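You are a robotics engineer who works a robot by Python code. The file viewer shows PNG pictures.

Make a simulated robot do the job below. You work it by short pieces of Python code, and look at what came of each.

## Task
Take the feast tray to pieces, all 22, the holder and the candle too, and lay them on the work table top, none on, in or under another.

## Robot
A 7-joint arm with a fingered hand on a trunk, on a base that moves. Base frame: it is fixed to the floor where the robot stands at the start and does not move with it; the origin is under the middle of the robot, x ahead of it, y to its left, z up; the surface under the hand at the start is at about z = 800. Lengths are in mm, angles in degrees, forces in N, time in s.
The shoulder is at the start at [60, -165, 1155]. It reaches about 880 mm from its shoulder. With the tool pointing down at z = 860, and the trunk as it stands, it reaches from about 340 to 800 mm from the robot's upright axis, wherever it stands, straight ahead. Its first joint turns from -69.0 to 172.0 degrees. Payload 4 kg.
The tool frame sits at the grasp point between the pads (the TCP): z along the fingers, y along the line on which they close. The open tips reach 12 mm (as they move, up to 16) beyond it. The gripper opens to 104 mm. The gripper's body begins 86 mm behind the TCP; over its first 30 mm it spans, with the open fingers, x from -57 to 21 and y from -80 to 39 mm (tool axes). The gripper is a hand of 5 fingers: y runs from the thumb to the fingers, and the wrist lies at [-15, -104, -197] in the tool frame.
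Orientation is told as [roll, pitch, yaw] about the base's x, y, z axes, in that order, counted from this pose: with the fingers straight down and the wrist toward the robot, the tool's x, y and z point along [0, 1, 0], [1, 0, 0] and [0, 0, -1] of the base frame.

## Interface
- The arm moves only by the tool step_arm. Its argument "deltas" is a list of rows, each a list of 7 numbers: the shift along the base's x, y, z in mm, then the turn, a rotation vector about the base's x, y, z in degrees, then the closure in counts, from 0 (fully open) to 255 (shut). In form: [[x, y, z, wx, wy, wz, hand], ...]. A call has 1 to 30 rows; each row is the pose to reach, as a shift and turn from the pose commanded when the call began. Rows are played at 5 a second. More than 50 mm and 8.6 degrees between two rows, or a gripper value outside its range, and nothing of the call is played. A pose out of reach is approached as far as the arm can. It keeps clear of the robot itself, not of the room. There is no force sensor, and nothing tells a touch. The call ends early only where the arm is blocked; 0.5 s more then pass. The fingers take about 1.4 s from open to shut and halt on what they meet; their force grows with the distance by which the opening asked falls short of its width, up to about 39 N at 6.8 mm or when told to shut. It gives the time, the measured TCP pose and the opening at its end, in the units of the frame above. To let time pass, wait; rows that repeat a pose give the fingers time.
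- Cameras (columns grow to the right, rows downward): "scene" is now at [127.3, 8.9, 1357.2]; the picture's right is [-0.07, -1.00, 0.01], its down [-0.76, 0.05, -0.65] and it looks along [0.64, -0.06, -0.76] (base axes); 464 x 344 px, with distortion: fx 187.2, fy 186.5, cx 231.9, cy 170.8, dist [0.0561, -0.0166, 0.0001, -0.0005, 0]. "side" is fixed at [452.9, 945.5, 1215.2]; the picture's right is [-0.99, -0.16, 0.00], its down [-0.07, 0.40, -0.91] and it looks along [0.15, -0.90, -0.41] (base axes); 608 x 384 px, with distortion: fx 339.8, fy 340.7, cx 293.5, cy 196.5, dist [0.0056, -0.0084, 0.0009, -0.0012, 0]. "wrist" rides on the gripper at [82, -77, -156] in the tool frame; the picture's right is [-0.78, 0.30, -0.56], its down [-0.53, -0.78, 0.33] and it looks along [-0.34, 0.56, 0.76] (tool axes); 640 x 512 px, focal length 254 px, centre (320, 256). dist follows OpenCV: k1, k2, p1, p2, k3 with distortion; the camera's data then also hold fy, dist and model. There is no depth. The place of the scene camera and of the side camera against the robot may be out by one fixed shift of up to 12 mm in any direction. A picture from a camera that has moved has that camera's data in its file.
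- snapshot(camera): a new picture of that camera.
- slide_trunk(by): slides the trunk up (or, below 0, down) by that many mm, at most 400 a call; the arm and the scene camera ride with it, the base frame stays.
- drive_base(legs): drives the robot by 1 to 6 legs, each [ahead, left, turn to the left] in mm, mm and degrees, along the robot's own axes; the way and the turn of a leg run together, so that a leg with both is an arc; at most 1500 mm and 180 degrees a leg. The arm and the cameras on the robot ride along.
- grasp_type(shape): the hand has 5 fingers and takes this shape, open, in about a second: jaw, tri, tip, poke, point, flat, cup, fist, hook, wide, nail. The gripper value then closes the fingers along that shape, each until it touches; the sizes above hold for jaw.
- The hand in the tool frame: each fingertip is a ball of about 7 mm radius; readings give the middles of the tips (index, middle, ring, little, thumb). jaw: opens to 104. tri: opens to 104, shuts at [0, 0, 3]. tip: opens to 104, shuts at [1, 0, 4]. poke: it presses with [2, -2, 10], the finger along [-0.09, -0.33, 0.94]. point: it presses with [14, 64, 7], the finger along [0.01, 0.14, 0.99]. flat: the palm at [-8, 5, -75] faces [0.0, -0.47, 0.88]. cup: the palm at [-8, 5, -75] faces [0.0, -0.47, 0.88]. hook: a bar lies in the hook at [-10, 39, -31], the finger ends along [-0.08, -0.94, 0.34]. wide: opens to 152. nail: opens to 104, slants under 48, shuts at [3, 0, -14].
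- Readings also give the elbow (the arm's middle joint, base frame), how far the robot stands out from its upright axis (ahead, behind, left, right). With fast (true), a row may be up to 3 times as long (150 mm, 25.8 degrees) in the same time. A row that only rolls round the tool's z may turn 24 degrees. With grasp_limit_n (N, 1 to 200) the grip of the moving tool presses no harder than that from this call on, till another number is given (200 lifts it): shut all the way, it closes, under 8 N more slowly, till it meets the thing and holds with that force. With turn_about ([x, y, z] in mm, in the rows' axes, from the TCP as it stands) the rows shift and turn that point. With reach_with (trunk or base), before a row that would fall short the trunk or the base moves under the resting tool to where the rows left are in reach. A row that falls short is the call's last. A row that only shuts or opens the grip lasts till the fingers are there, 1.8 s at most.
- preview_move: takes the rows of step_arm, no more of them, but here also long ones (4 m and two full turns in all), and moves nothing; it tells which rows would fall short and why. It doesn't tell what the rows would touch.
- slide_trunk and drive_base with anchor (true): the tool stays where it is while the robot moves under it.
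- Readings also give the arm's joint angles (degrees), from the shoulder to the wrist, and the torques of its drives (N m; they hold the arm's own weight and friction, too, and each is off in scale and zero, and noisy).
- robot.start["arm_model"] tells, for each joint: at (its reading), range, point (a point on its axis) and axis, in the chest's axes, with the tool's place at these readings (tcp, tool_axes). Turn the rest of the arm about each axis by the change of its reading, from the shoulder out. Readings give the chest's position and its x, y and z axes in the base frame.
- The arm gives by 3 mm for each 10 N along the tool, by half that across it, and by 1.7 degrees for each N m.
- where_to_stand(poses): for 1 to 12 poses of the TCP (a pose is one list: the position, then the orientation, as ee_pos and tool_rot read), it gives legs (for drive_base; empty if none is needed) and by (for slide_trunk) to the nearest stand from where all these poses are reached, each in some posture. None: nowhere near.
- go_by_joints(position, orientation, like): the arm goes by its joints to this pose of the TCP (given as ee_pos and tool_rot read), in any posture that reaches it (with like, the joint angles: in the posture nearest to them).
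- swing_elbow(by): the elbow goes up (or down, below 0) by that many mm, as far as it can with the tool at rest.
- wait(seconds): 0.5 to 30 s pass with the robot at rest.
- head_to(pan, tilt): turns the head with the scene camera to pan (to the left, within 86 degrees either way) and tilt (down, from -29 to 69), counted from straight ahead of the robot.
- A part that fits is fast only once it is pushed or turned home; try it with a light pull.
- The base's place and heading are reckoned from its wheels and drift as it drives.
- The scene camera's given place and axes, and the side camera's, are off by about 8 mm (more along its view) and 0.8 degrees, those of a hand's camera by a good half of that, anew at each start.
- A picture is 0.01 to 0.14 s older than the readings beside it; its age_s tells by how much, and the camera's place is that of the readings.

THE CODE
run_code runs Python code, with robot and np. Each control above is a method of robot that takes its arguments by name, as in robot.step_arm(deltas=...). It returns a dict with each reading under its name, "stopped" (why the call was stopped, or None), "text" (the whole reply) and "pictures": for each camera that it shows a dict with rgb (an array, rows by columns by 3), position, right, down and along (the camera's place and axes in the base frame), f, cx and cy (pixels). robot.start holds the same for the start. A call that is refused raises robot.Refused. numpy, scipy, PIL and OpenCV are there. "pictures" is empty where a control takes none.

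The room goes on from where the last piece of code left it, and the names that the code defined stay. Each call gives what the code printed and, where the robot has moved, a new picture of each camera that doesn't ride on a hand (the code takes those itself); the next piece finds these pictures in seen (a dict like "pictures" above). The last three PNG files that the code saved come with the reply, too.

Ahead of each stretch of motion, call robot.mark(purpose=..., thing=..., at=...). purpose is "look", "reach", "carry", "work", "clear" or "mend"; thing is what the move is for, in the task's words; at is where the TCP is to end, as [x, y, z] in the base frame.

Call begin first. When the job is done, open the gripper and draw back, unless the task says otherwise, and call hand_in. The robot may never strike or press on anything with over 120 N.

Request:
begin()

```text
The code runs in /workdir/runs/start0.
t: 0.0
ee_pos: [329.2, 190.3, 1204.3]
tool_rot: [0.0, -0.1, 0.0]
width: 103.5
shape: jaw
fingertips: [[6.4, 58.0, 2.6], [-10.9, 58.9, 4.7], [-28.4, 59.1, 0.0], [-42.9, 57.3, -19.5], [0.1, -58.6, 2.1]]
joint angles: [125.1, -0.4, -73.1, 102.6, -87.8, 106.3, -76.5]
joint torques: [8.58, 4.46, 6.5, -2.65, -0.58, 0.09, 0.04]
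elbow: [337.3, -142.3, 1355.3]
trunk travel left (down, up): [-650.0, 260.0]
robot x, y, heading: [-3.3, 1.6, 0.2]
stands out: [406.0, 242.0, 243.0, 240.0]
chest position: [-12.3, 14.0, 1157.6]
chest axes: [[1.0, 0.0001, 0.0099], [0.0, 0.9999, -0.0114], [-0.0099, 0.0114, 0.9999]]
head pan, tilt: [-4.2, 50.4]
at 0 s; pictures: scene, side
```

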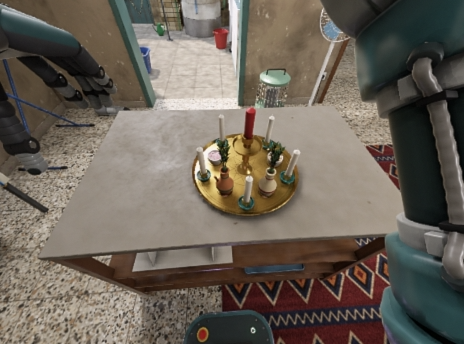

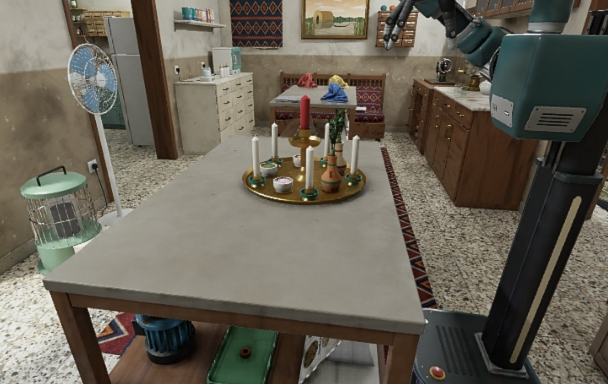

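```python
import numpy as np, cv2
from PIL import Image
print(robot.start.keys())
for k,v in robot.start.items():
    if k not in('pictures','text'): print(k,v)
P=robot.start['pictures']
for k,p in P.items():
    print(k,{a:b for a,b in p.items() if a!='rgb'})
def crop(p,box,s,name):
    im=Image.fromarray(p['rgb']).crop(box); im=im.resize((im.width*s,im.height*s),Image.BICUBIC); im.save(name)
crop(P['scene'],(180,95,315,225),8,'a.png')
crop(P['side'],(230,85,380,215),8,'b.png')
```

```text
dict_keys(['stopped', 'text', 't', 'ee_pos', 'tool_rot', 'width', 'shape', 'fingertips', 'joint angles', 'joint torques', 'elbow', 'trunk travel left (down, up)', 'robot x, y, heading', 'stands out', 'chest position', 'chest axes', 'head pan, tilt', 'pictures', 'arm_model'])
stopped None
t 0.0
ee_pos [329.2, 190.3, 1204.3]
tool_rot [0.0, -0.1, 0.0]
width 103.5
shape jaw
fingertips [[6.4, 58.0, 2.6], [-10.9, 58.9, 4.7], [-28.4, 59.1, 0.0], [-42.9, 57.3, -19.5], [0.1, -58.6, 2.1]]
joint angles [125.1, -0.4, -73.1, 102.6, -87.8, 106.3, -76.5]
joint torques [8.58, 4.46, 6.5, -2.65, -0.58, 0.09, 0.04]
elbow [337.3, -142.3, 1355.3]
trunk travel left (down, up) [-650.0, 260.0]
robot x, y, heading [-3.3, 1.6, 0.2]
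stands out [406.0, 242.0, 243.0, 240.0]
chest position [-12.3, 14.0, 1157.6]
chest axes [[1.0, 0.0001, 0.0099], [0.0, 0.9999, -0.0114], [-0.0099, 0.0114, 0.9999]]
head pan, tilt [-4.2, 50.4]
arm_model {'at': [125.09, -0.41, -73.11, 102.6, -87.76, 106.34, -76.5], 'range': [[-66.0, 170.0], [-23.0, 147.0], [-147.0, 147.0], [2.0, 144.0], [-164.0, 164.0], [-115.0, 115.0], [-172.0, 172.0]], 'point': [[71.5, -108.2, -3.3], [71.4, -178.2, -4.1], [155.5, -178.1, 53.7], [348.2, -158.9, 193.5], [328.1, -59.4, 217.6], [252.8, 143.2, 243.0], [285.1, 144.2, 198.5]], 'axis': [[-0.0001, -0.9999, -0.0114], [0.5667, 0.0094, -0.8239], [0.8239, 0.0006, 0.5667], [-0.5406, -0.2994, 0.7862], [-0.3458, 0.931, 0.1168], [-0.7874, -0.2203, -0.5757], [0.5869, 0.0174, -0.8095]], 'slides': [False, False, False, False, False, False, False], 'tcp': [353.6, 162.5, 44.2], 'tool_axes': [[0.0008, 0.9998, 0.022], [0.9998, -0.0004, -0.0185], [-0.0185, 0.022, -0.9996]]}
scene {'position': array([ 127.3,    8.9, 1357.2]), 'right': array([-0.0735, -0.9972,  0.0107]), 'down': array([-0.7615,  0.0492, -0.6463]), 'along': array([ 0.644 , -0.0556, -0.763 ]), 'f': 187.2, 'cx': 231.9, 'cy': 170.8, 'fy': 186.5, 'dist': array([ 0.0561, -0.0166,  0.0001, -0.0005,  0.    ]), 'model': 'radial', 'age_s': 0.037}
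wrist {'position': array([ 252.7,  269.8, 1360.2]), 'right': array([ 0.2942, -0.7755,  0.5586]), 'down': array([-0.7764, -0.5348, -0.3335]), 'along': array([ 0.5574, -0.3356, -0.7594]), 'f': 254.4, 'cx': 320.0, 'cy': 256.0, 'age_s': 0.046}
side {'position': array([ 452.9,  945.5, 1215.2]), 'right': array([-0.9865, -0.1639,  0.    ]), 'down': array([-0.067 ,  0.4031, -0.9127]), 'along': array([ 0.1496, -0.9004, -0.4086]), 'f': 339.8, 'cx': 293.5, 'cy': 196.5, 'fy': 340.7, 'dist': array([ 0.0056, -0.0084,  0.0009, -0.0012,  0.    ]), 'model': 'radial', 'age_s': 0.076}
at 0 s; pictures: a.png, b.png
```

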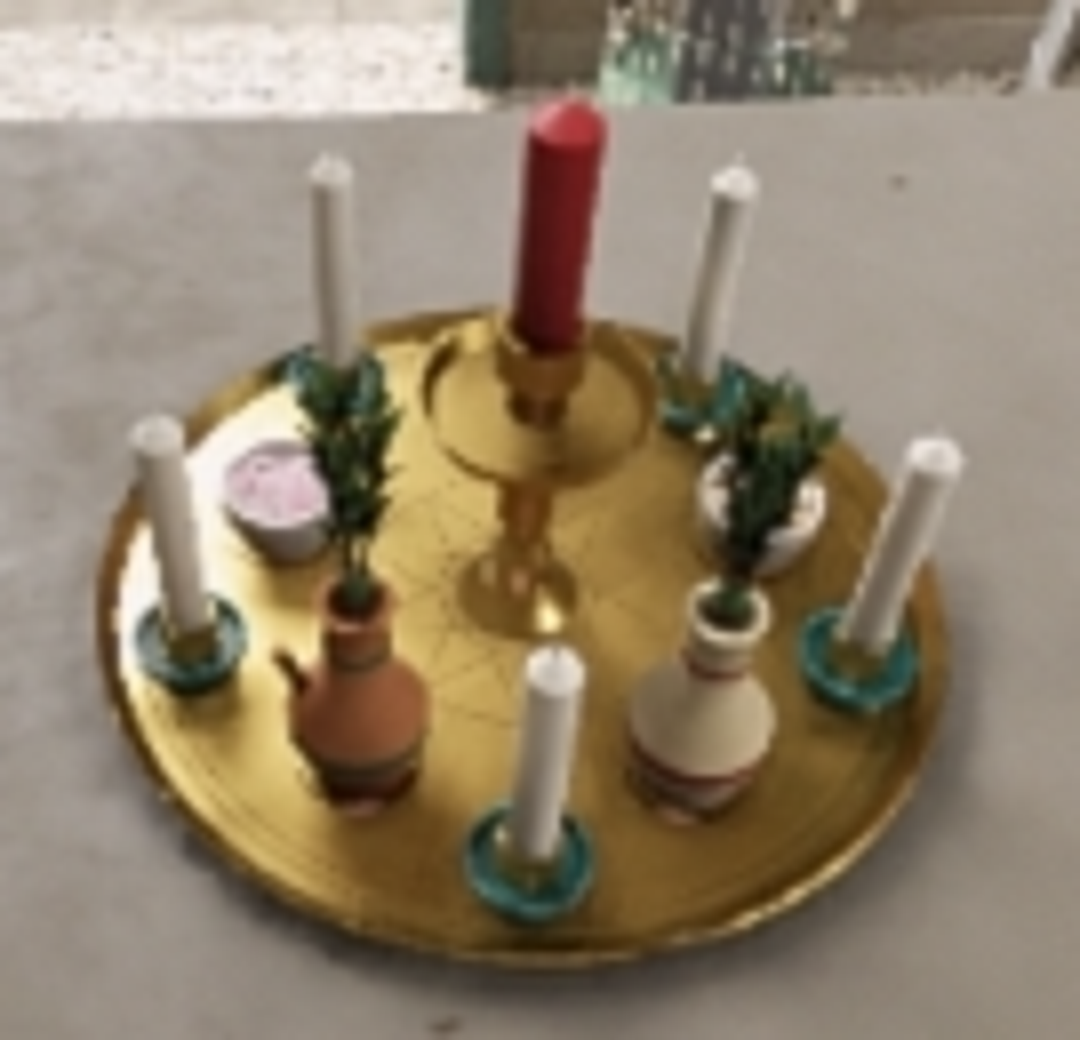

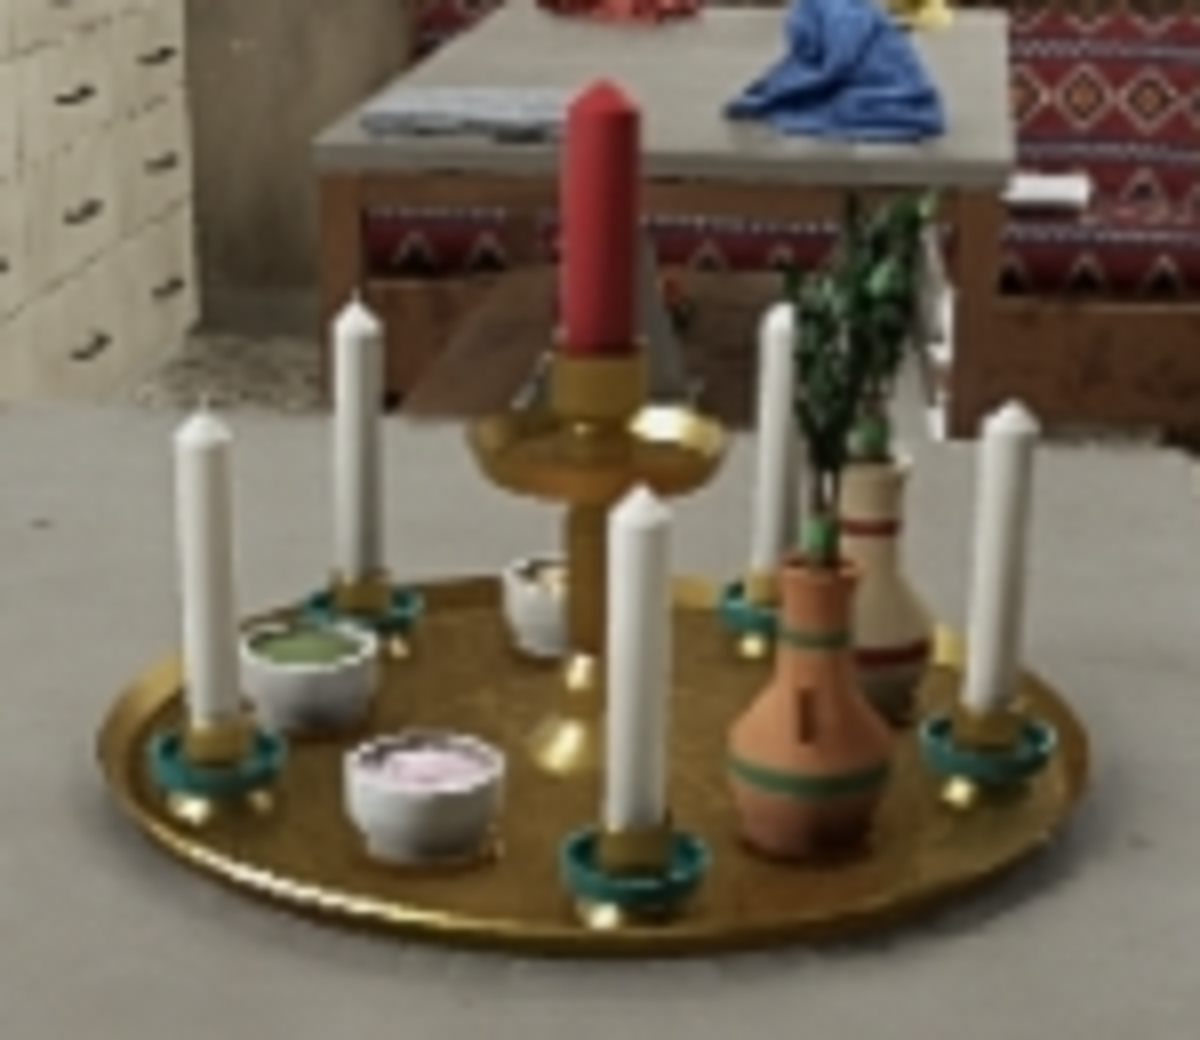

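```python
Image.fromarray(P['wrist']['rgb']).resize((1280,1024),Image.BICUBIC).save('a.png')
Image.fromarray(P['scene']['rgb']).resize((464*3,344*3),Image.BICUBIC).save('b.png')
Image.fromarray(P['side']['rgb']).resize((608*2,384*2),Image.BICUBIC).save('c.png')
```

```text
at 0 s; pictures: a.png, b.png, c.png
```

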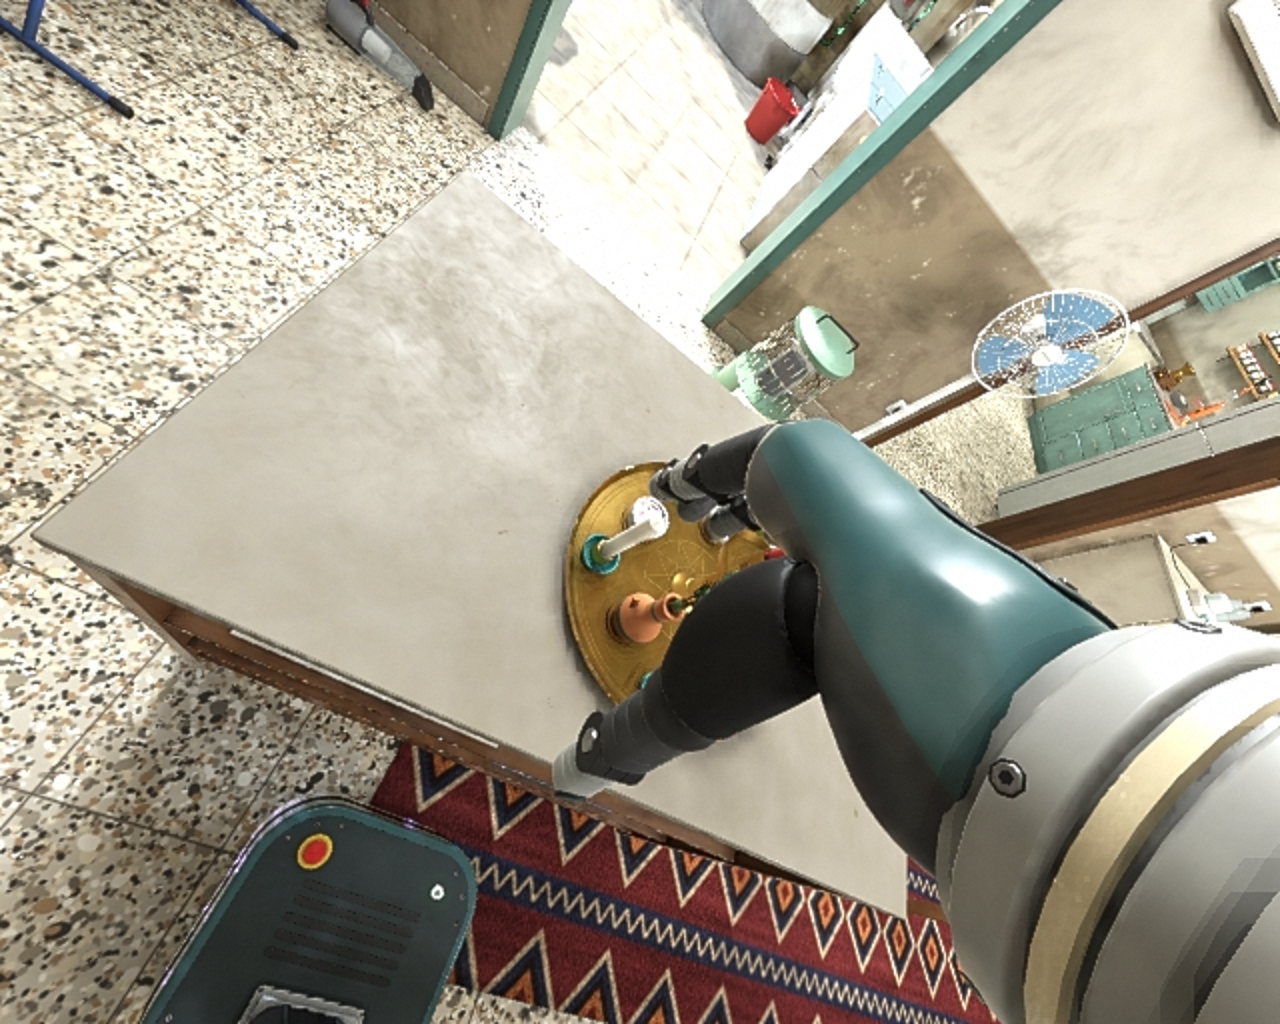

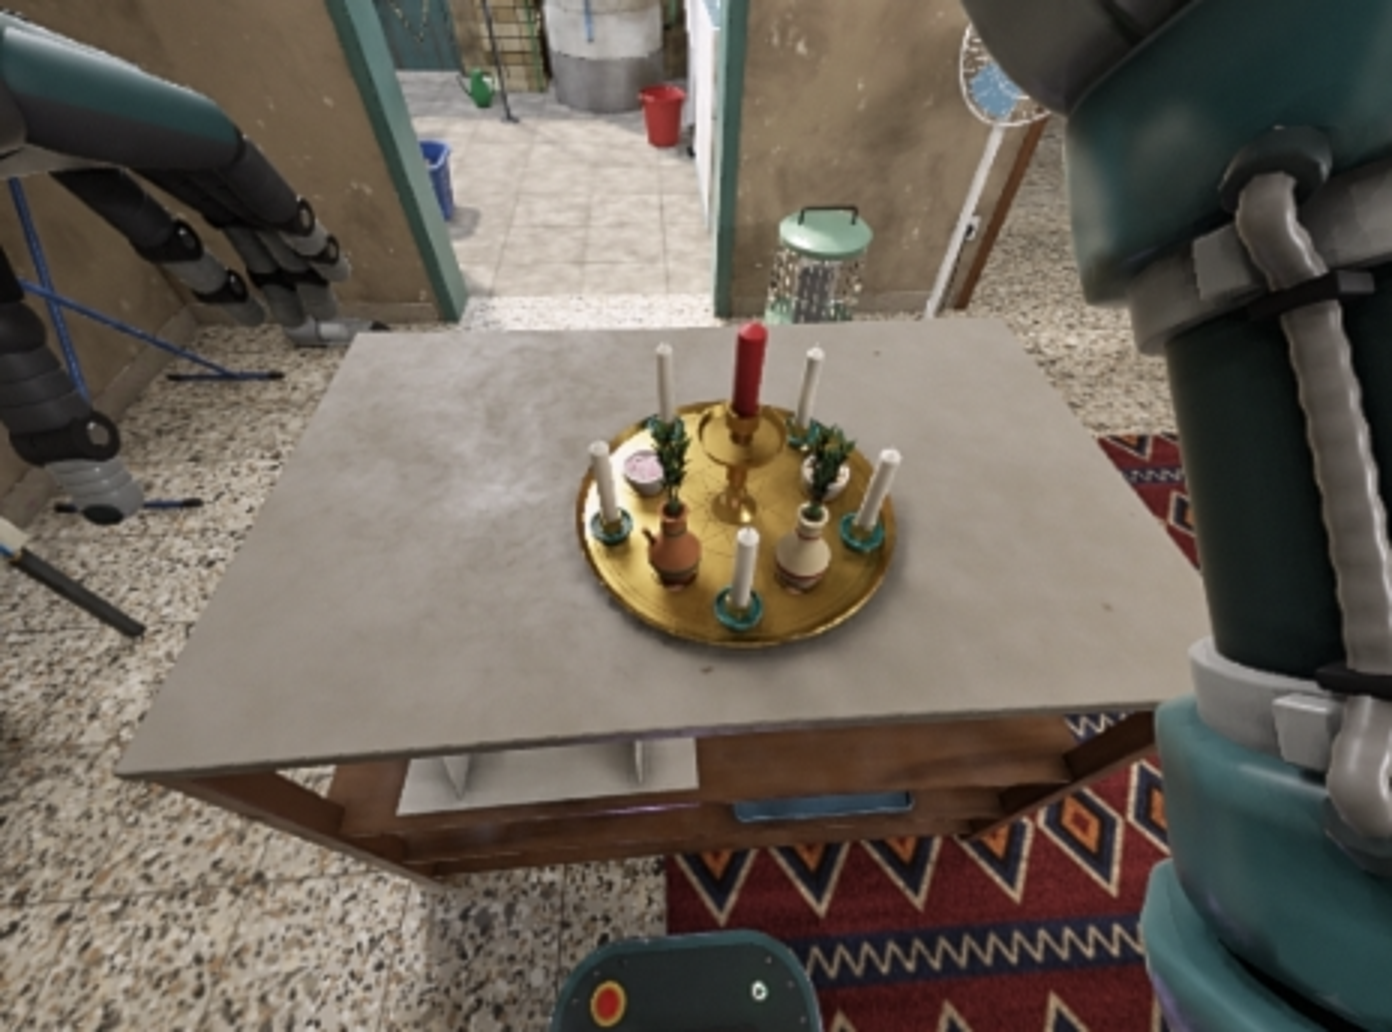

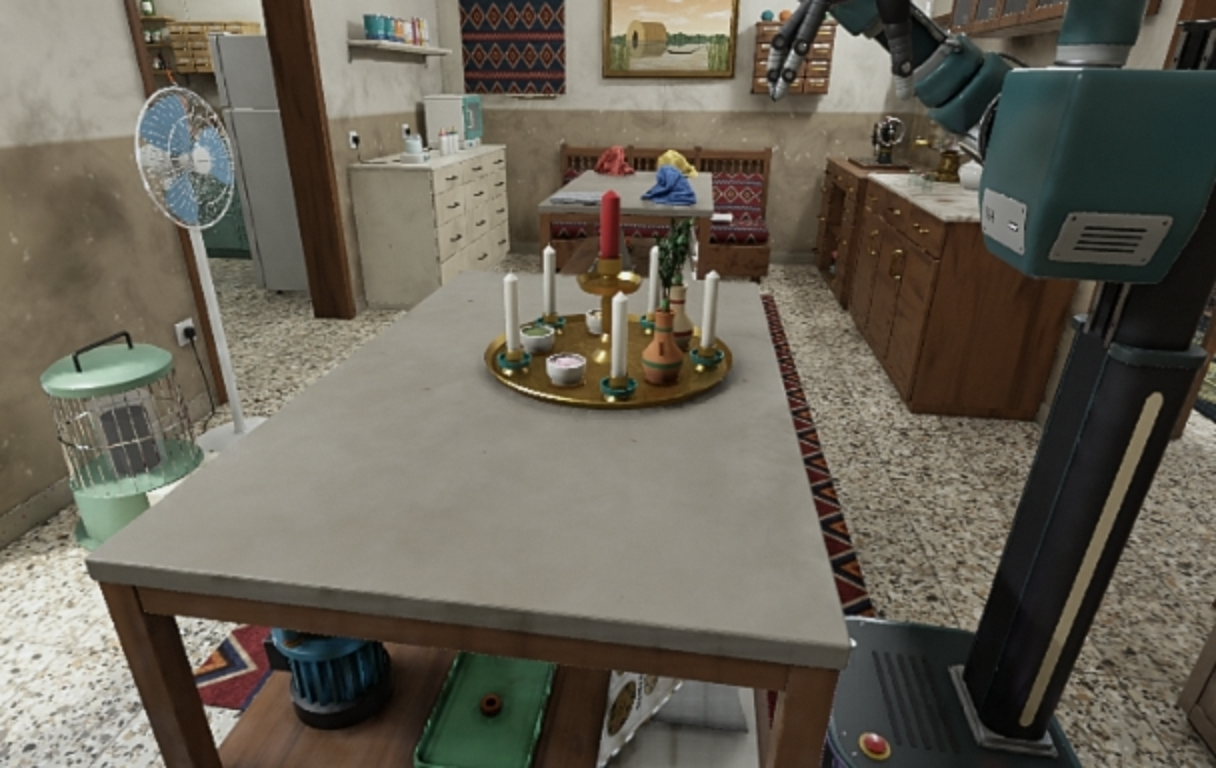

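```python
from scipy.spatial.transform import Rotation as Rot
from scipy.optimize import least_squares
from PIL import ImageDraw
np.set_printoptions(precision=1,suppress=True,linewidth=160)
def Kd(p):
    K=np.array([[p['f'],0,p['cx']],[0,p.get('fy',p['f']),p['cy']],[0,0,1.]])
    return K,np.array(p.get('dist',np.zeros(5)),float)
def Rc(p):
    R=np.array([p['right'],p['down'],p['along']],float)
    u,s,vt=np.linalg.svd(R); return u@vt
def ray(p,u,v):
    K,d=Kd(p)
    x,y=cv2.undistortPoints(np.array([[[u,v]]],float),K,d)[0,0]
    r=Rc(p).T@np.array([x,y,1]); return np.array(p['position'],float),r/np.linalg.norm(r)
def proj(p,X):
    K,d=Kd(p); X=np.atleast_2d(np.array(X,float))
    c=(X-p['position'])@Rc(p).T
    return cv2.projectPoints(c,np.zeros(3),np.zeros(3),K,d)[0][:,0]
def onz(p,u,v,z):
    o,r=ray(p,u,v); return o+r*(z-o[2])/r[2]
def tri(obs):
    A=np.zeros((3,3));b=np.zeros(3);rs=[]
    for p,u,v in obs:
        o,r=ray(p,u,v);M=np.eye(3)-np.outer(r,r);A+=M;b+=M@o;rs.append((o,M))
    X=np.linalg.solve(A,b); return X,np.array([np.linalg.norm(M@(X-o)) for o,M in rs])
def avg(cam,n=6):
    L=[robot.snapshot(camera=cam)['pictures'][cam] for i in range(n)]
    p=dict(L[-1]); p['rgb']=np.mean([l['rgb'] for l in L],0).round().astype(np.uint8); return p
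sc=lambda u,v:(P['scene'],180+u/8-.5,95+v/8-.5)
sd=lambda u,v:(P['side'],230+u/8-.5,85+v/8-.5)
F={'red':((572,98),(603,80)),'cN':((555,652),(1014,400)),'cL':((157,420),(641,484)),'cR':((937,440),(780,302)),'cFL':((330,157),(204,412)),'cFR':((737,168),(356,301)),
'jugO':((355,598),(820,568)),'jugW':((728,610),(873,465)),'bowlP':((283,485),(425,762)),'cupN':((530,860),(988,740)),'cupL':((190,638),(636,856)),'cupR':((860,655),(765,600)),'dish':((540,400),(598,435))}
for k,(a,b) in F.items(): print(k,*tri([sc(*a),sd(*b)]))
for k,(a,b) in {'nl':((118,772),(851,647)),'fl':((357,334),(86,559)),'fr':((1003,319),(461,272))}.items():
    print(k,*tri([(P['scene'],a[0]/3-.5,a[1]/3-.5),(P['side'],b[0]/2-.5,b[1]/2-.5)]), onz(P['scene'],a[0]/3-.5,a[1]/3-.5,800),onz(P['side'],b[0]/2-.5,b[1]/2-.5,800))
print(onz(P['side'],760/2,283/2,800))
for a in [(34,538),(467,171),(905,917)]: print(onz(P['wrist'],a[0]/2-.5,a[1]/2-.5,800))
A=avg('scene');B=avg('side')
crop(A,(180,95,315,225),8,'a.png')
crop(B,(230,85,380,215),8,'b.png')
crop(P['wrist'],(270,220,400,360),8,'c.png')
```

```text
red [ 588.9  -80.4 1079.3] [0.8 0.8]
cN [432.1 -62.7 971.7] [0.2 0.2]
cL [554.3  72.4 971.1] [0.4 0.4]
cR [ 528.9 -220.4  970. ] [2.5 2.5]
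cFL [723.6   1.1 971.2] [0.2 0.2]
cFR [ 705.9 -181.1  972.6] [2. 2.]
jugO [498.5   1.5 924.6] [1.3 1.3]
jugW [ 485.  -139.4  924.6] [0.1 0.1]
bowlP [637.1  30.9 851.3] [0.3 0.3]
cupN [432.4 -63.3 837.7] [0.1 0.1]
cupL [554.2  74.2 838.9] [0.8 0.8]
cupR [ 530.6 -223.4  836.7] [2.1 2.1]
dish [587.8 -79.4 945.8] [2.4 2.4]
nl [318.5 501.7 810. ] [5.5 5.5] [327.3 509.1 800. ] [310.  492.9 800. ]
fl [1009.6  505.   813.4] [4.3 4.3] [1039.9  520.3  800. ] [1020.7  494.6  800. ]
fr [1025.1 -618.2  804.9] [3.7 3.7] [1025.8 -620.   800. ] [1038.3 -649.4  800. ]
[ 308.3 -656.1  800. ]
[318.1 488.6 800. ]
[1007.6  492.8  800. ]
[ 324.1 -617.1  800. ]
at 0 s; pictures: a.png, b.png, c.png
```

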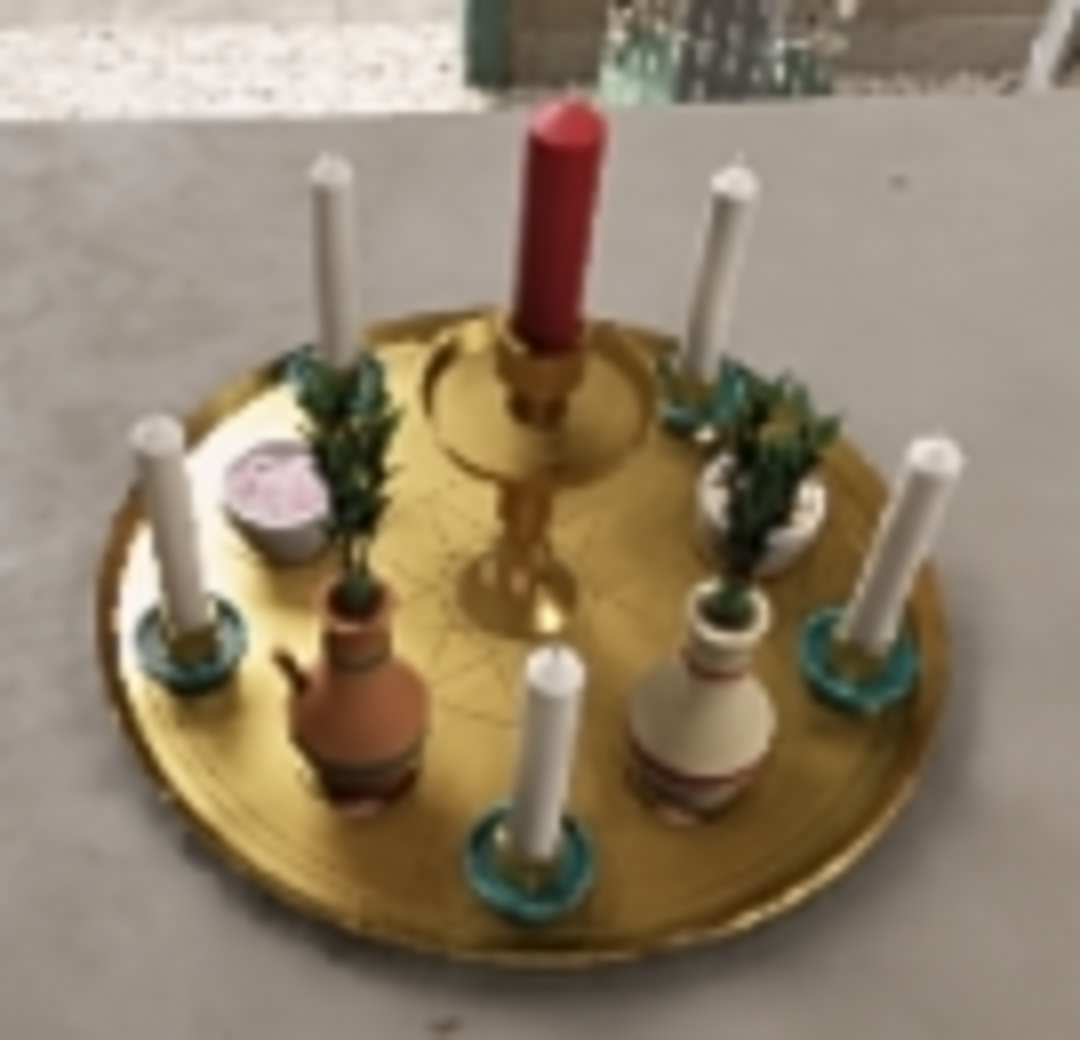

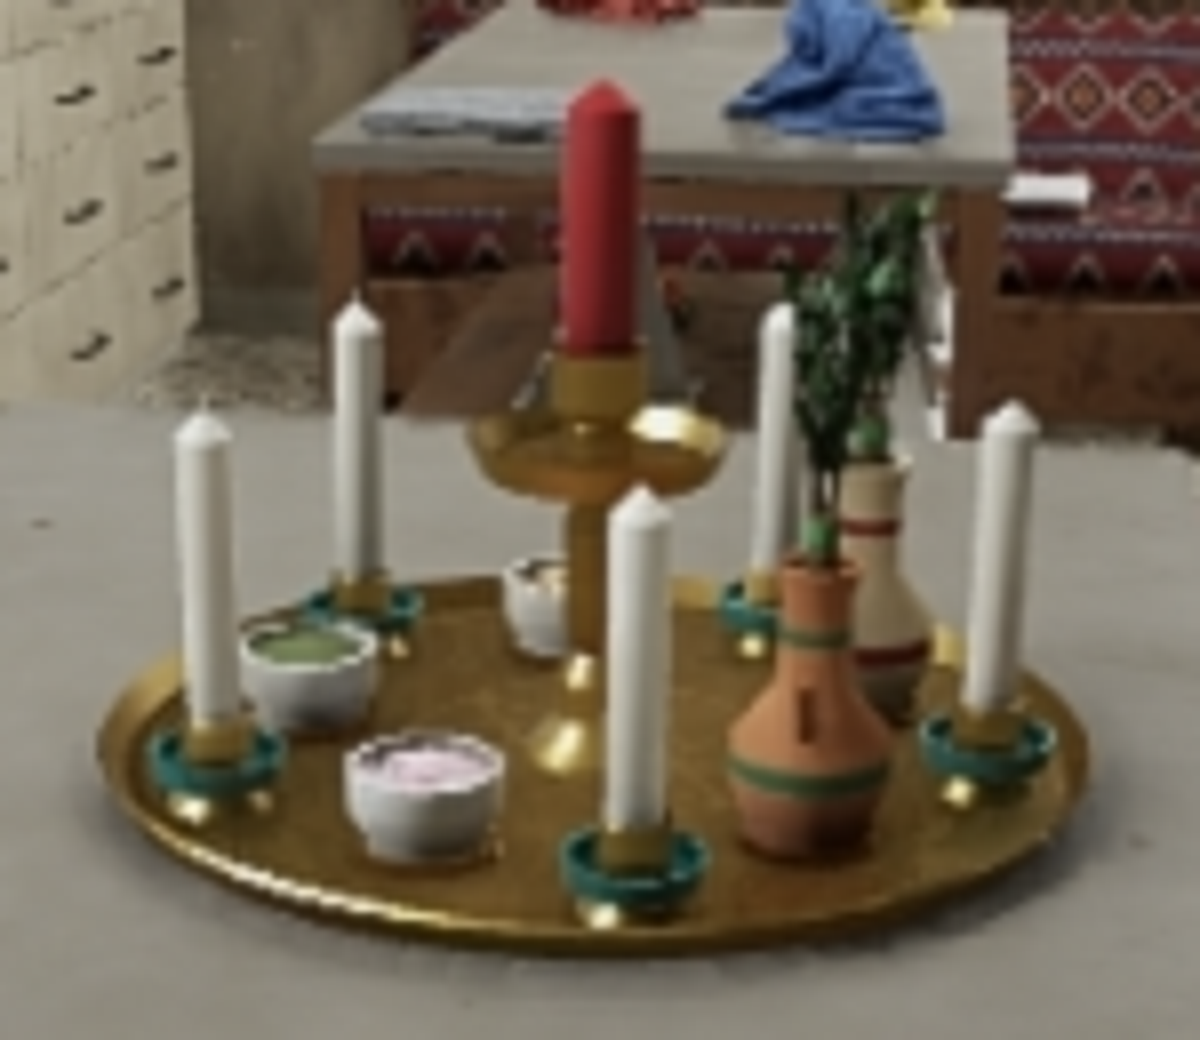

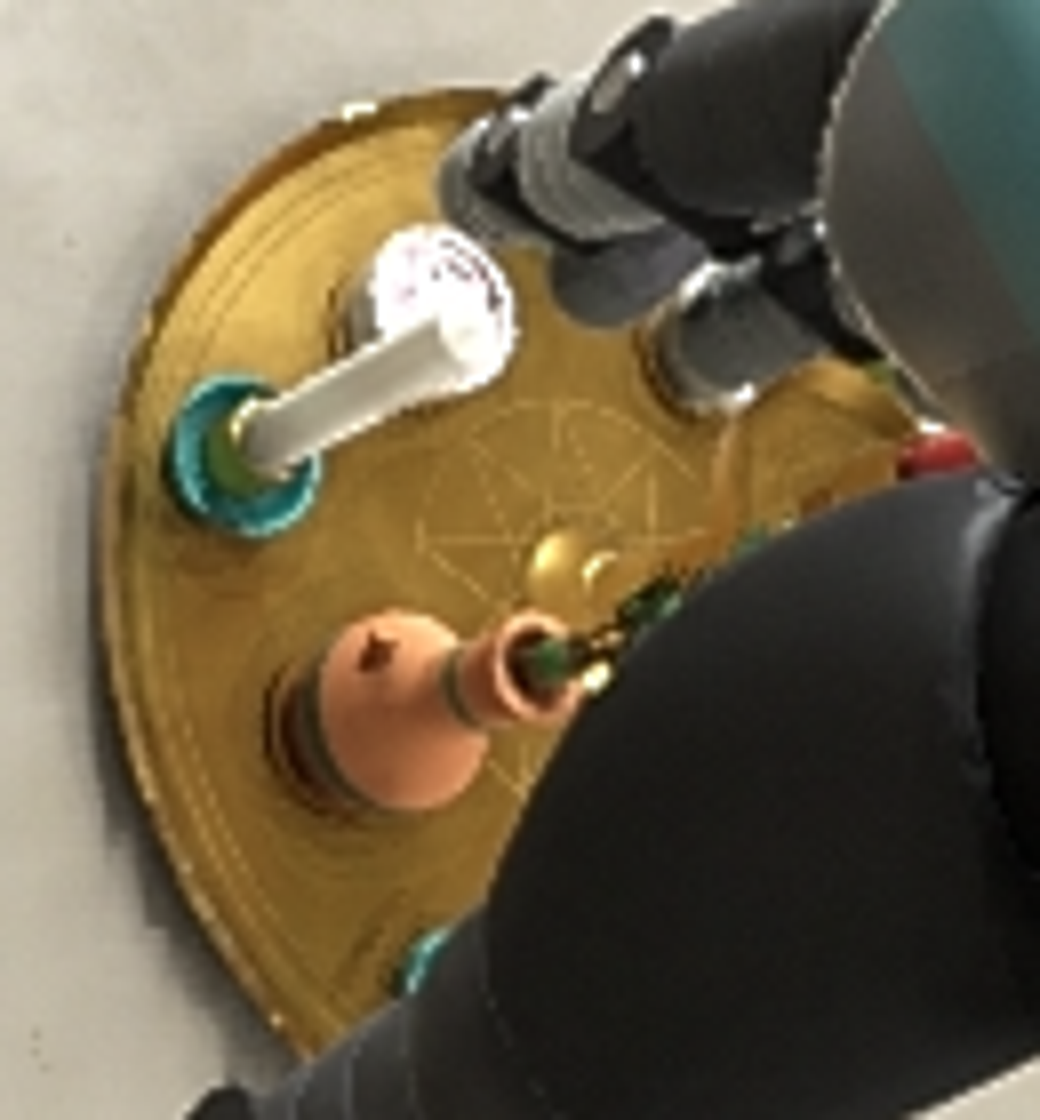

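```python
R0=np.array([[0,1,0],[1,0,0],[0,0,-1.]]).T
def RR(r=0,p=0,y=0): return Rot.from_euler('xyz',[r,p,y],degrees=True).as_matrix()@R0
def rpy(R): return Rot.from_matrix(R@R0.T).as_euler('xyz',degrees=True)
S={'p':np.array(robot.start['ee_pos'],float),'R':RR(*robot.start['tool_rot']),'g':0.,'last':robot.start}
LOG=[]
def show(r):
    print('t',r['t'],'pos',r['ee_pos'],'rot',r['tool_rot'],'w',r['width'],'stop',r['stopped'],'| cmd',S['p'],rpy(S['R']))
    print('  q',r['joint angles'],'tq',r['joint torques'],'elbow',r['elbow'])
def mkpath(wps,v=40,w=7.0,blend=25,p0=None,R0_=None,g0=None,ease=True):
    # wps: list of (pos,R or None,grip or None[,speed]) ; dense path, corners rounded, sampled per row
    p=S['p'] if p0 is None else p0; R=S['R'] if R0_ is None else R0_; g=S['g'] if g0 is None else g0
    Ps=[p];Qs=[Rot.from_matrix(R)];Gs=[g];dt=0.02
    for wp in wps:
        p1=np.array(wp[0],float) if wp[0] is not None else p; R1=R if len(wp)<2 or wp[1] is None else wp[1]; g1=g if len(wp)<3 or wp[2] is None else wp[2]
        vv=v if len(wp)<4 else wp[3]
        rv=Rot.from_matrix(R1@R.T).as_rotvec()
        T=max(np.linalg.norm(p1-p)/vv,np.degrees(np.linalg.norm(rv))/w,abs(g1-g)/45,0.05)
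        n=int(np.ceil(T/dt))
        for i in range(1,n+1):
            s=i/n;Ps.append(p+(p1-p)*s);Qs.append(Rot.from_rotvec(rv*s)*Rot.from_matrix(R));Gs.append(g+(g1-g)*s)
        p,R,g=p1,R1,g1
    Ps=np.array(Ps);Gs=np.array(Gs);Q=np.array([q.as_quat() for q in Qs])
    for i in range(1,len(Q)):
        if Q[i]@Q[i-1]<0:Q[i]*=-1
    X=np.c_[Ps,Q,Gs]
    k=int(1.2/dt) if ease else 1
    X=np.r_[np.repeat(X[:1],k-1,0),X,np.repeat(X[-1:],k-1,0)]
    X=np.array([np.convolve(X[:,j],np.ones(k)/k,'valid') for j in range(8)]).T
    n=max(1,int(np.ceil((len(X)-1)*dt)))
    idx=np.linspace(0,len(X)-1,n+1)[1:].round().astype(int)
    return [(X[i,:3],Rot.from_quat(X[i,3:7]).as_matrix(),X[i,7]) for i in idx]
def rows(path,p=None,R=None):
    p=S['p'] if p is None else p;R=S['R'] if R is None else R
    return [[*map(float,(a-p).round(2)),*map(float,np.degrees(Rot.from_matrix(b@R.T).as_rotvec()).round(3)),int(round(np.clip(g,0,255)))] for a,b,g in path]
def prev(wps,**k):
    path=mkpath(wps,**k)
    if len(path)>30: path=[path[i] for i in np.linspace(0,len(path)-1,30).round().astype(int)]
    r=robot.preview_move(deltas=rows(path));print(r['text']);return r
def play(path,quiet=False,**kw):
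    while path:
        c,path=path[:30],path[30:]
        r=robot.step_arm(deltas=rows(c),**kw);S['last']=r;LOG.append({k:v for k,v in r.items() if k!='pictures'})
        S['p'],S['R'],S['g']=c[-1]
        err=np.linalg.norm(np.array(r['ee_pos'])-S['p'])
        if r['stopped'] or err>12:
            show(r);print(r['text'])
            S['p']=np.array(r['ee_pos'],float);S['R']=RR(*r['tool_rot'])
            raise RuntimeError('stopped or short')
    if not quiet: show(r)
    return r
def go(wps,lim=None,quiet=False,**k):
    kw={} if lim is None else {'grasp_limit_n':lim}
    return play(mkpath(wps,**k),quiet=quiet,**kw)
def grip(g,lim=None):
    kw={} if lim is None else {'grasp_limit_n':lim}
    r=play([(S['p'],S['R'],g)],**kw);print('  tips',r['fingertips']);return r
W={}
def shot(name,cams=('wrist','scene','side')):
    d={}
    for c in cams:
        r=robot.snapshot(camera=c);d[c]=r['pictures'][c]
    d['r']={k:v for k,v in r.items() if k!='pictures'}
    if 'ee_pos' not in d['r']: d['r']={k:v for k,v in S['last'].items() if k!='pictures'}
    W[name]=d;return d
def big(p,name,s=2,box=None,pts=None):
    im=Image.fromarray(p['rgb'])
    if box is None: box=(0,0,im.width,im.height)
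    box=tuple(int(b) for b in box)
    im=im.crop(box);im=im.resize((int(im.width*s),int(im.height*s)),Image.BICUBIC)
    if pts is not None:
        d=ImageDraw.Draw(im)
        for u,v in proj(p,pts):
            x,y=(u+.5-box[0])*s,(v+.5-box[1])*s;d.ellipse([x-1.5,y-1.5,x+1.5,y+1.5],fill=(255,0,255))
    if name: im.save(name)
    return im
W['start']={**P,'r':{k:v for k,v in robot.start.items() if k!='pictures'}}
prev([((589,-80,1125),RR(0,0,0),100)])
print(robot.snapshot(camera='wrist').keys())
for pos,y in [((700,-400,900),-20),((720,-330,820),0),((600,-560,820),-30),((380,-560,820),-40),((380,-330,820),0),((600,250,820),35),((400,400,820),50),((380,180,820),30),((724,0,830),0),((680,200,900),30)]:
    print(pos,robot.where_to_stand(poses=[[*pos,0,0,y]])['text'])
```

```text
every row is in reach
fingertips at the last pose, as now bent (base frame): [[649.0, -76.0, 1121.0], [650.0, -93.0, 1120.0], [650.0, -110.0, 1124.0], [648.0, -125.0, 1143.0], [532.0, -82.0, 1122.0]]
dict_keys(['stopped', 'text', 'taken', 'pictures'])
(700, -400, 900) legs: [[0.0, -75.0, 0.0], [0.0, 0.0, 15.0]]
by: 0.0
(720, -330, 820) legs: [[0.0, -75.0, 0.0], [0.0, 0.0, 15.0]]
by: -100.0
(600, -560, 820) legs: [[0.0, -75.0, 0.0]]
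by: -100.0
(380, -560, 820) legs: []
by: 0.0
(380, -330, 820) legs: []
by: 0.0
(600, 250, 820) legs: [[0.0, 150.0, 0.0]]
by: 0.0
(400, 400, 820) legs: [[0.0, 75.0, 0.0]]
by: 0.0
(380, 180, 820) legs: []
by: 0.0
(724, 0, 830) legs: [[0.0, 0.0, 30.0]]
by: 0.0
(680, 200, 900) legs: [[0.0, 0.0, 30.0]]
by: 0.0
at 0 s; pictures: scene, side
```

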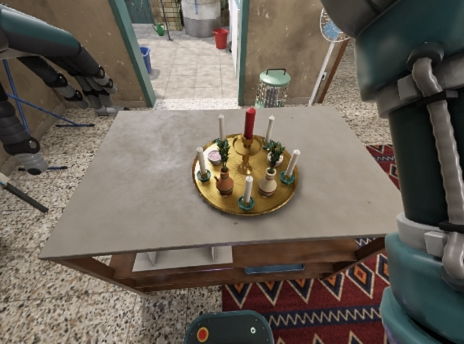

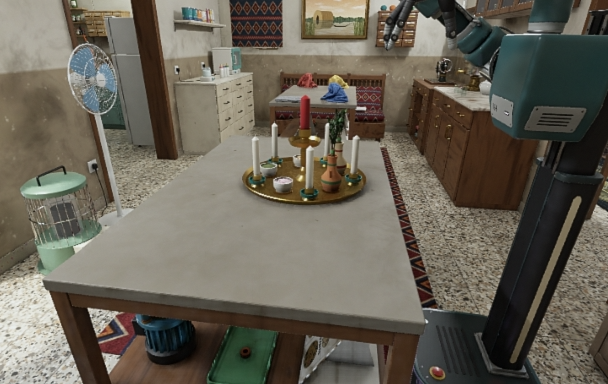

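```python
AM=robot.start['arm_model'];Q0=np.array(AM['at']);PT=np.array(AM['point']);AX=np.array(AM['axis']);AX/=np.linalg.norm(AX,axis=1)[:,None];RG=np.array(AM['range'])
def fk(q,r=None,dz=0):
    r=r or S['last'];C=np.array(r['chest axes']).T;c=np.array(r['chest position'])+[0,0,dz]
    R=np.eye(3);t=np.zeros(3);J=[]
    for i in range(7):
        J.append(c+C@(R@PT[i]+t))
        Ri=Rot.from_rotvec(AX[i]*np.radians(q[i]-Q0[i])).as_matrix()
        t=R@(PT[i]-Ri@PT[i])+t;R=R@Ri
    return c+C@(R@np.array(AM['tcp'])+t),C@R@np.array(AM['tool_axes']).T,np.array(J)
p,R,J=fk(Q0);print(p,rpy(R));print(J)
print(np.linalg.norm(J[3]-J[1]),np.linalg.norm(J[5]-J[3]))
def reach(pos,R):
    r=robot.preview_move(deltas=rows([(np.array(pos,float),R,0)]));return r
print({k:v for k,v in reach((724,0,830),RR(0,0,10)).items()})
print({k:v for k,v in reach((800,0,830),RR(0,0,10)).items()})
```

```text
[ 340.9  177.  1203.4] [ 0.6  0.5 -0. ]
[[  59.2  -94.2 1156.2]
 [  59.1 -164.2 1156.2]
 [ 142.7 -163.5 1214.9]
 [ 334.  -142.6 1356.3]
 [ 313.6  -42.9 1379.1]
 [ 238.1  160.  1401.4]
 [ 270.8  160.5 1357.3]]
340.6537030977665 320.6417468545347
{'stopped': None, 'text': 'every row is in reach\nfingertips at the last pose, as now bent (base frame): [[782.0, 14.0, 826.0], [786.0, -3.0, 825.0], [789.0, -19.0, 829.0], [789.0, -35.0, 848.0], [668.0, -12.0, 827.0]]', 'every row is in reach': '', 'fingertips at the last pose, as now bent (base frame)': [[782.0, 14.0, 826.0], [786.0, -3.0, 825.0], [789.0, -19.0, 829.0], [789.0, -35.0, 848.0], [668.0, -12.0, 827.0]], 'pictures': {}}
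{'stopped': None, 'text': 'would fall short: row 1 (row 1: joint 7 at its end (1 is at the shoulder); short by 7.0 mm and 0.0 degrees; the last pose is in reach with the trunk moved by -50.0 mm; with reach_with the robot looks for a place from which the rows are in reach)\nfingertips at the last pose, as now bent (base frame): [[858.0, 14.0, 826.0], [862.0, -3.0, 825.0], [865.0, -19.0, 829.0], [865.0, -35.0, 848.0], [744.0, -12.0, 827.0]]', 'would fall short': 'row 1 (row 1: joint 7 at its end (1 is at the shoulder); short by 7.0 mm and 0.0 degrees; the last pose is in reach with the trunk moved by -50.0 mm; with reach_with the robot looks for a place from which the rows are in reach)', 'fingertips at the last pose, as now bent (base frame)': [[858.0, 14.0, 826.0], [862.0, -3.0, 825.0], [865.0, -19.0, 829.0], [865.0, -35.0, 848.0], [744.0, -12.0, 827.0]], 'pictures': {}}
at 0 s; pictures: scene, side
```

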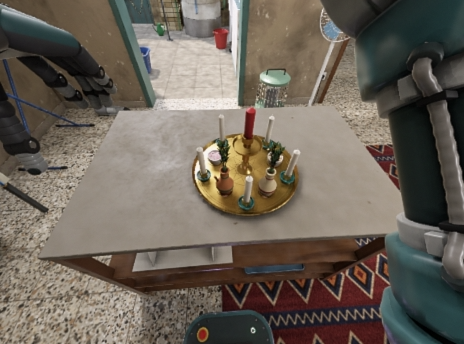

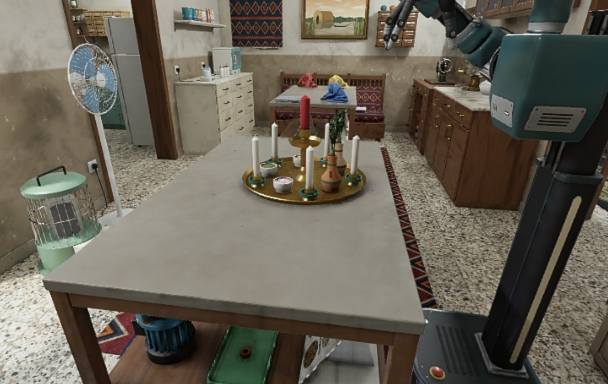

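```python
def tips(r):
    return np.array(r['ee_pos'])+np.array(r['fingertips'])@RR(*r['tool_rot']).T
T=tips(robot.start);print(T)
big(A,'a.png',7,(0,40,140,190),T);big(B,'b.png',9,(370,0,490,70),T);big(P['wrist'],'c.png',4,(250,190,450,420),T)
```

```text
[[ 387.2  196.7 1201.8]
 [ 388.1  179.4 1199.7]
 [ 388.3  161.9 1204.4]
 [ 386.5  147.4 1223.9]
 [ 270.6  190.4 1202.1]]
at 0 s; pictures: a.png, b.png, c.png
```

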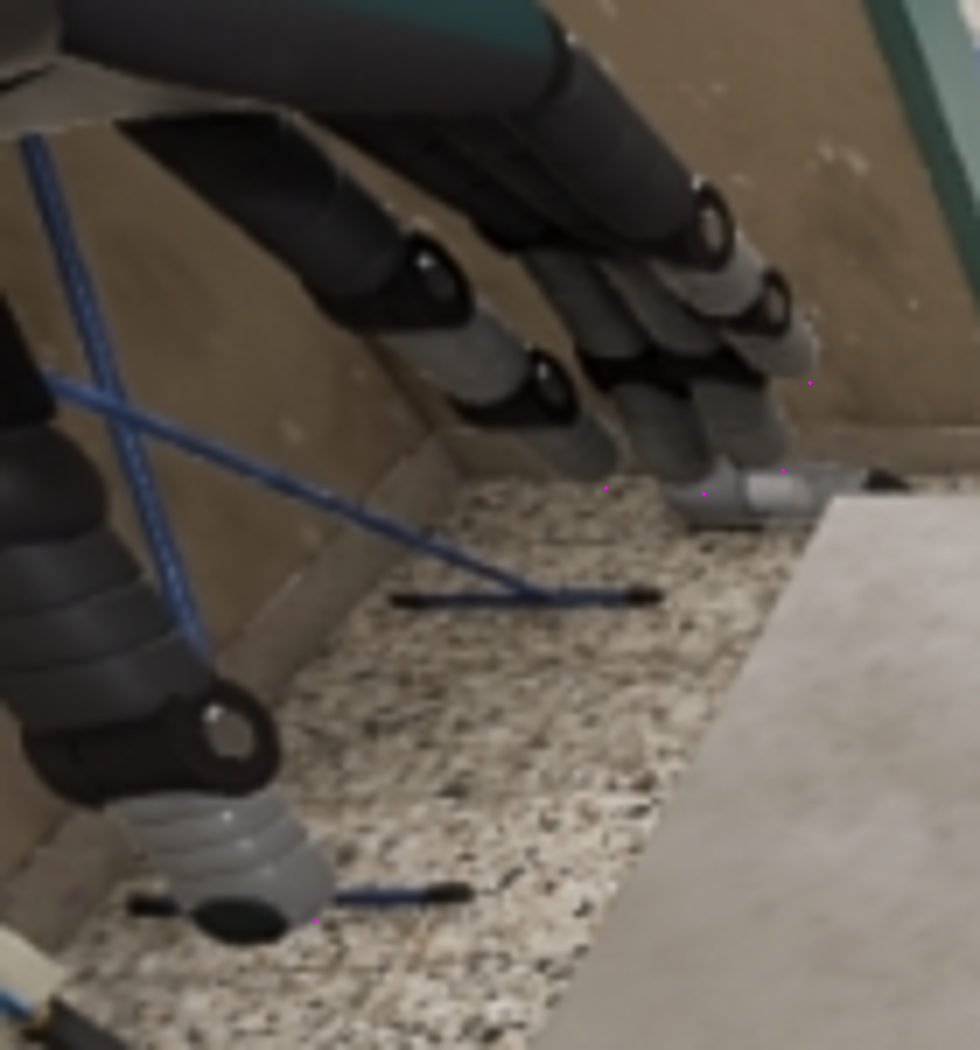

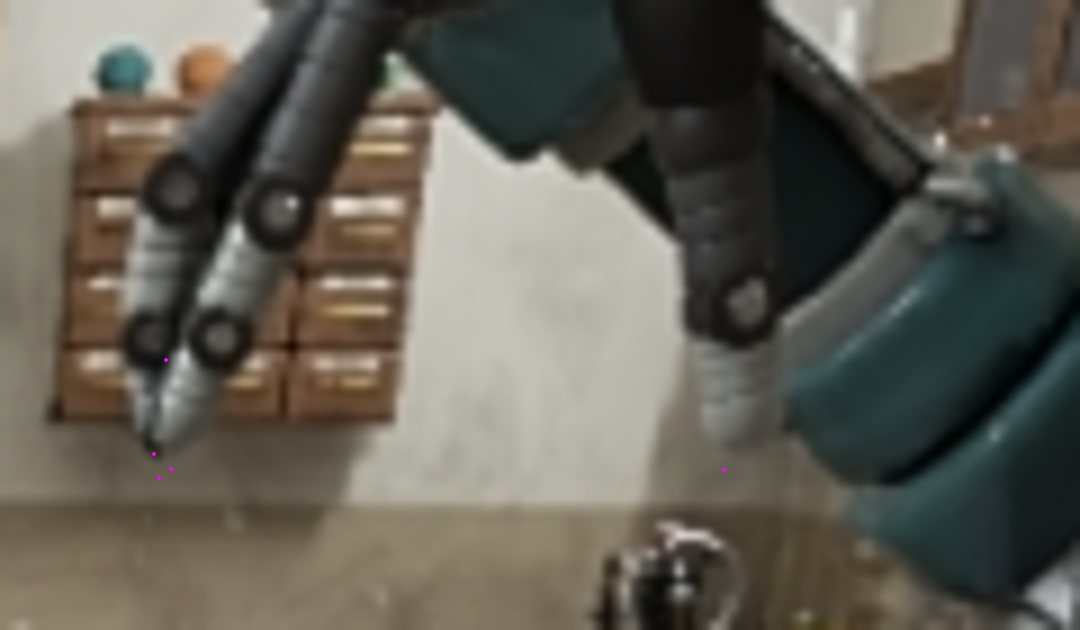

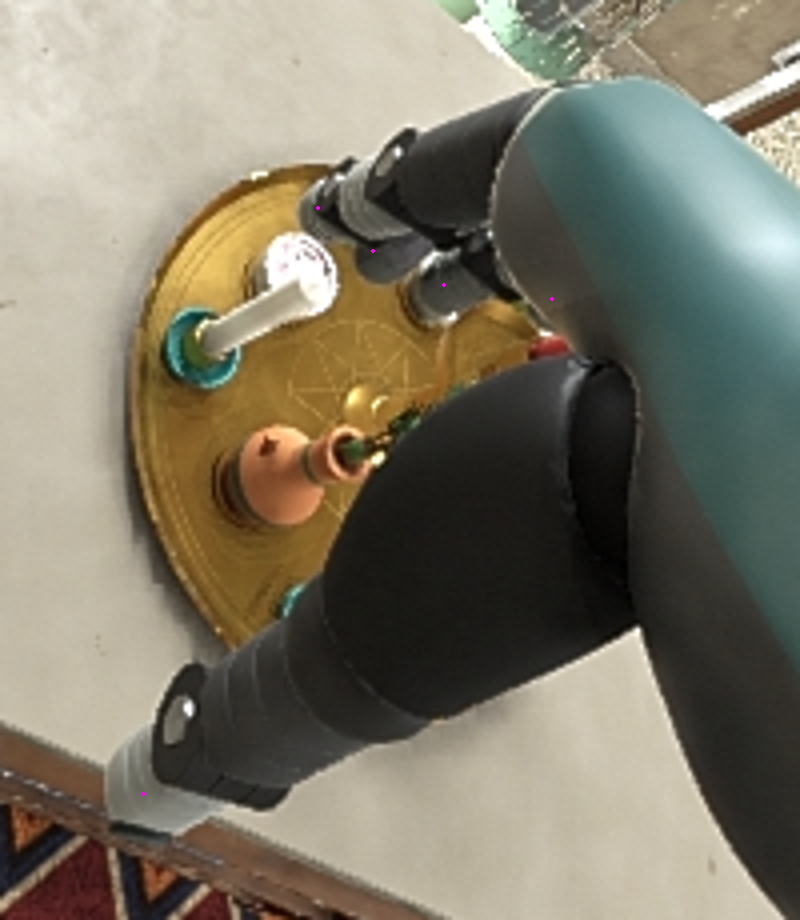

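```python
robot.mark(purpose='reach',thing='red candle',at=[589,-80,1045])
r=robot.grasp_type(shape='tri');print(r['fingertips'],r['width'])
r=go([((589,-80,1115),RR(0,0,0),100)]);print(r['fingertips'])
d=shot('red0');big(d['wrist'],'a.png',2,pts=tips(r));big(d['wrist'],'b.png',4,(130,170,420,450));big(d['side'],'c.png',5,(200,0,420,220),tips(r))
p,R,J=fk(r['joint angles']);print(p,rpy(R),r['chest position'],r['robot x, y, heading'])
```

```text
[[9.1, 59.0, 2.9], [-8.7, 58.9, 3.6], [-25.2, -7.6, -50.8], [-36.7, -8.5, -56.1], [0.1, -58.6, 2.1]] 102.1
t 4.3 pos [590.9, -80.8, 1114.4] rot [-0.1, -0.2, -0.1] w 64.8 stop None | cmd [ 589.  -80. 1115.] [0. 0. 0.]
  q [113.1, 39.7, -95.9, 97.4, -102.3, 76.9, -120.0] tq [11.42, -2.27, 7.94, -1.27, -0.52, -0.58, 0.09] elbow [312.0, -364.2, 1263.7]
[[7.3, 38.4, 3.9], [-9.5, 38.4, 3.8], [-24.7, -6.1, -55.0], [-37.1, -7.6, -60.4], [0.3, -39.7, 3.4]]
[ 602.2  -94.3 1105.4] [ 0.5  0.5 -0.2] [-10.2, 11.0, 1156.6] [-3.3, 1.6, 0.2]
at 4 s; pictures: scene, side, a.png, b.png, c.png
```

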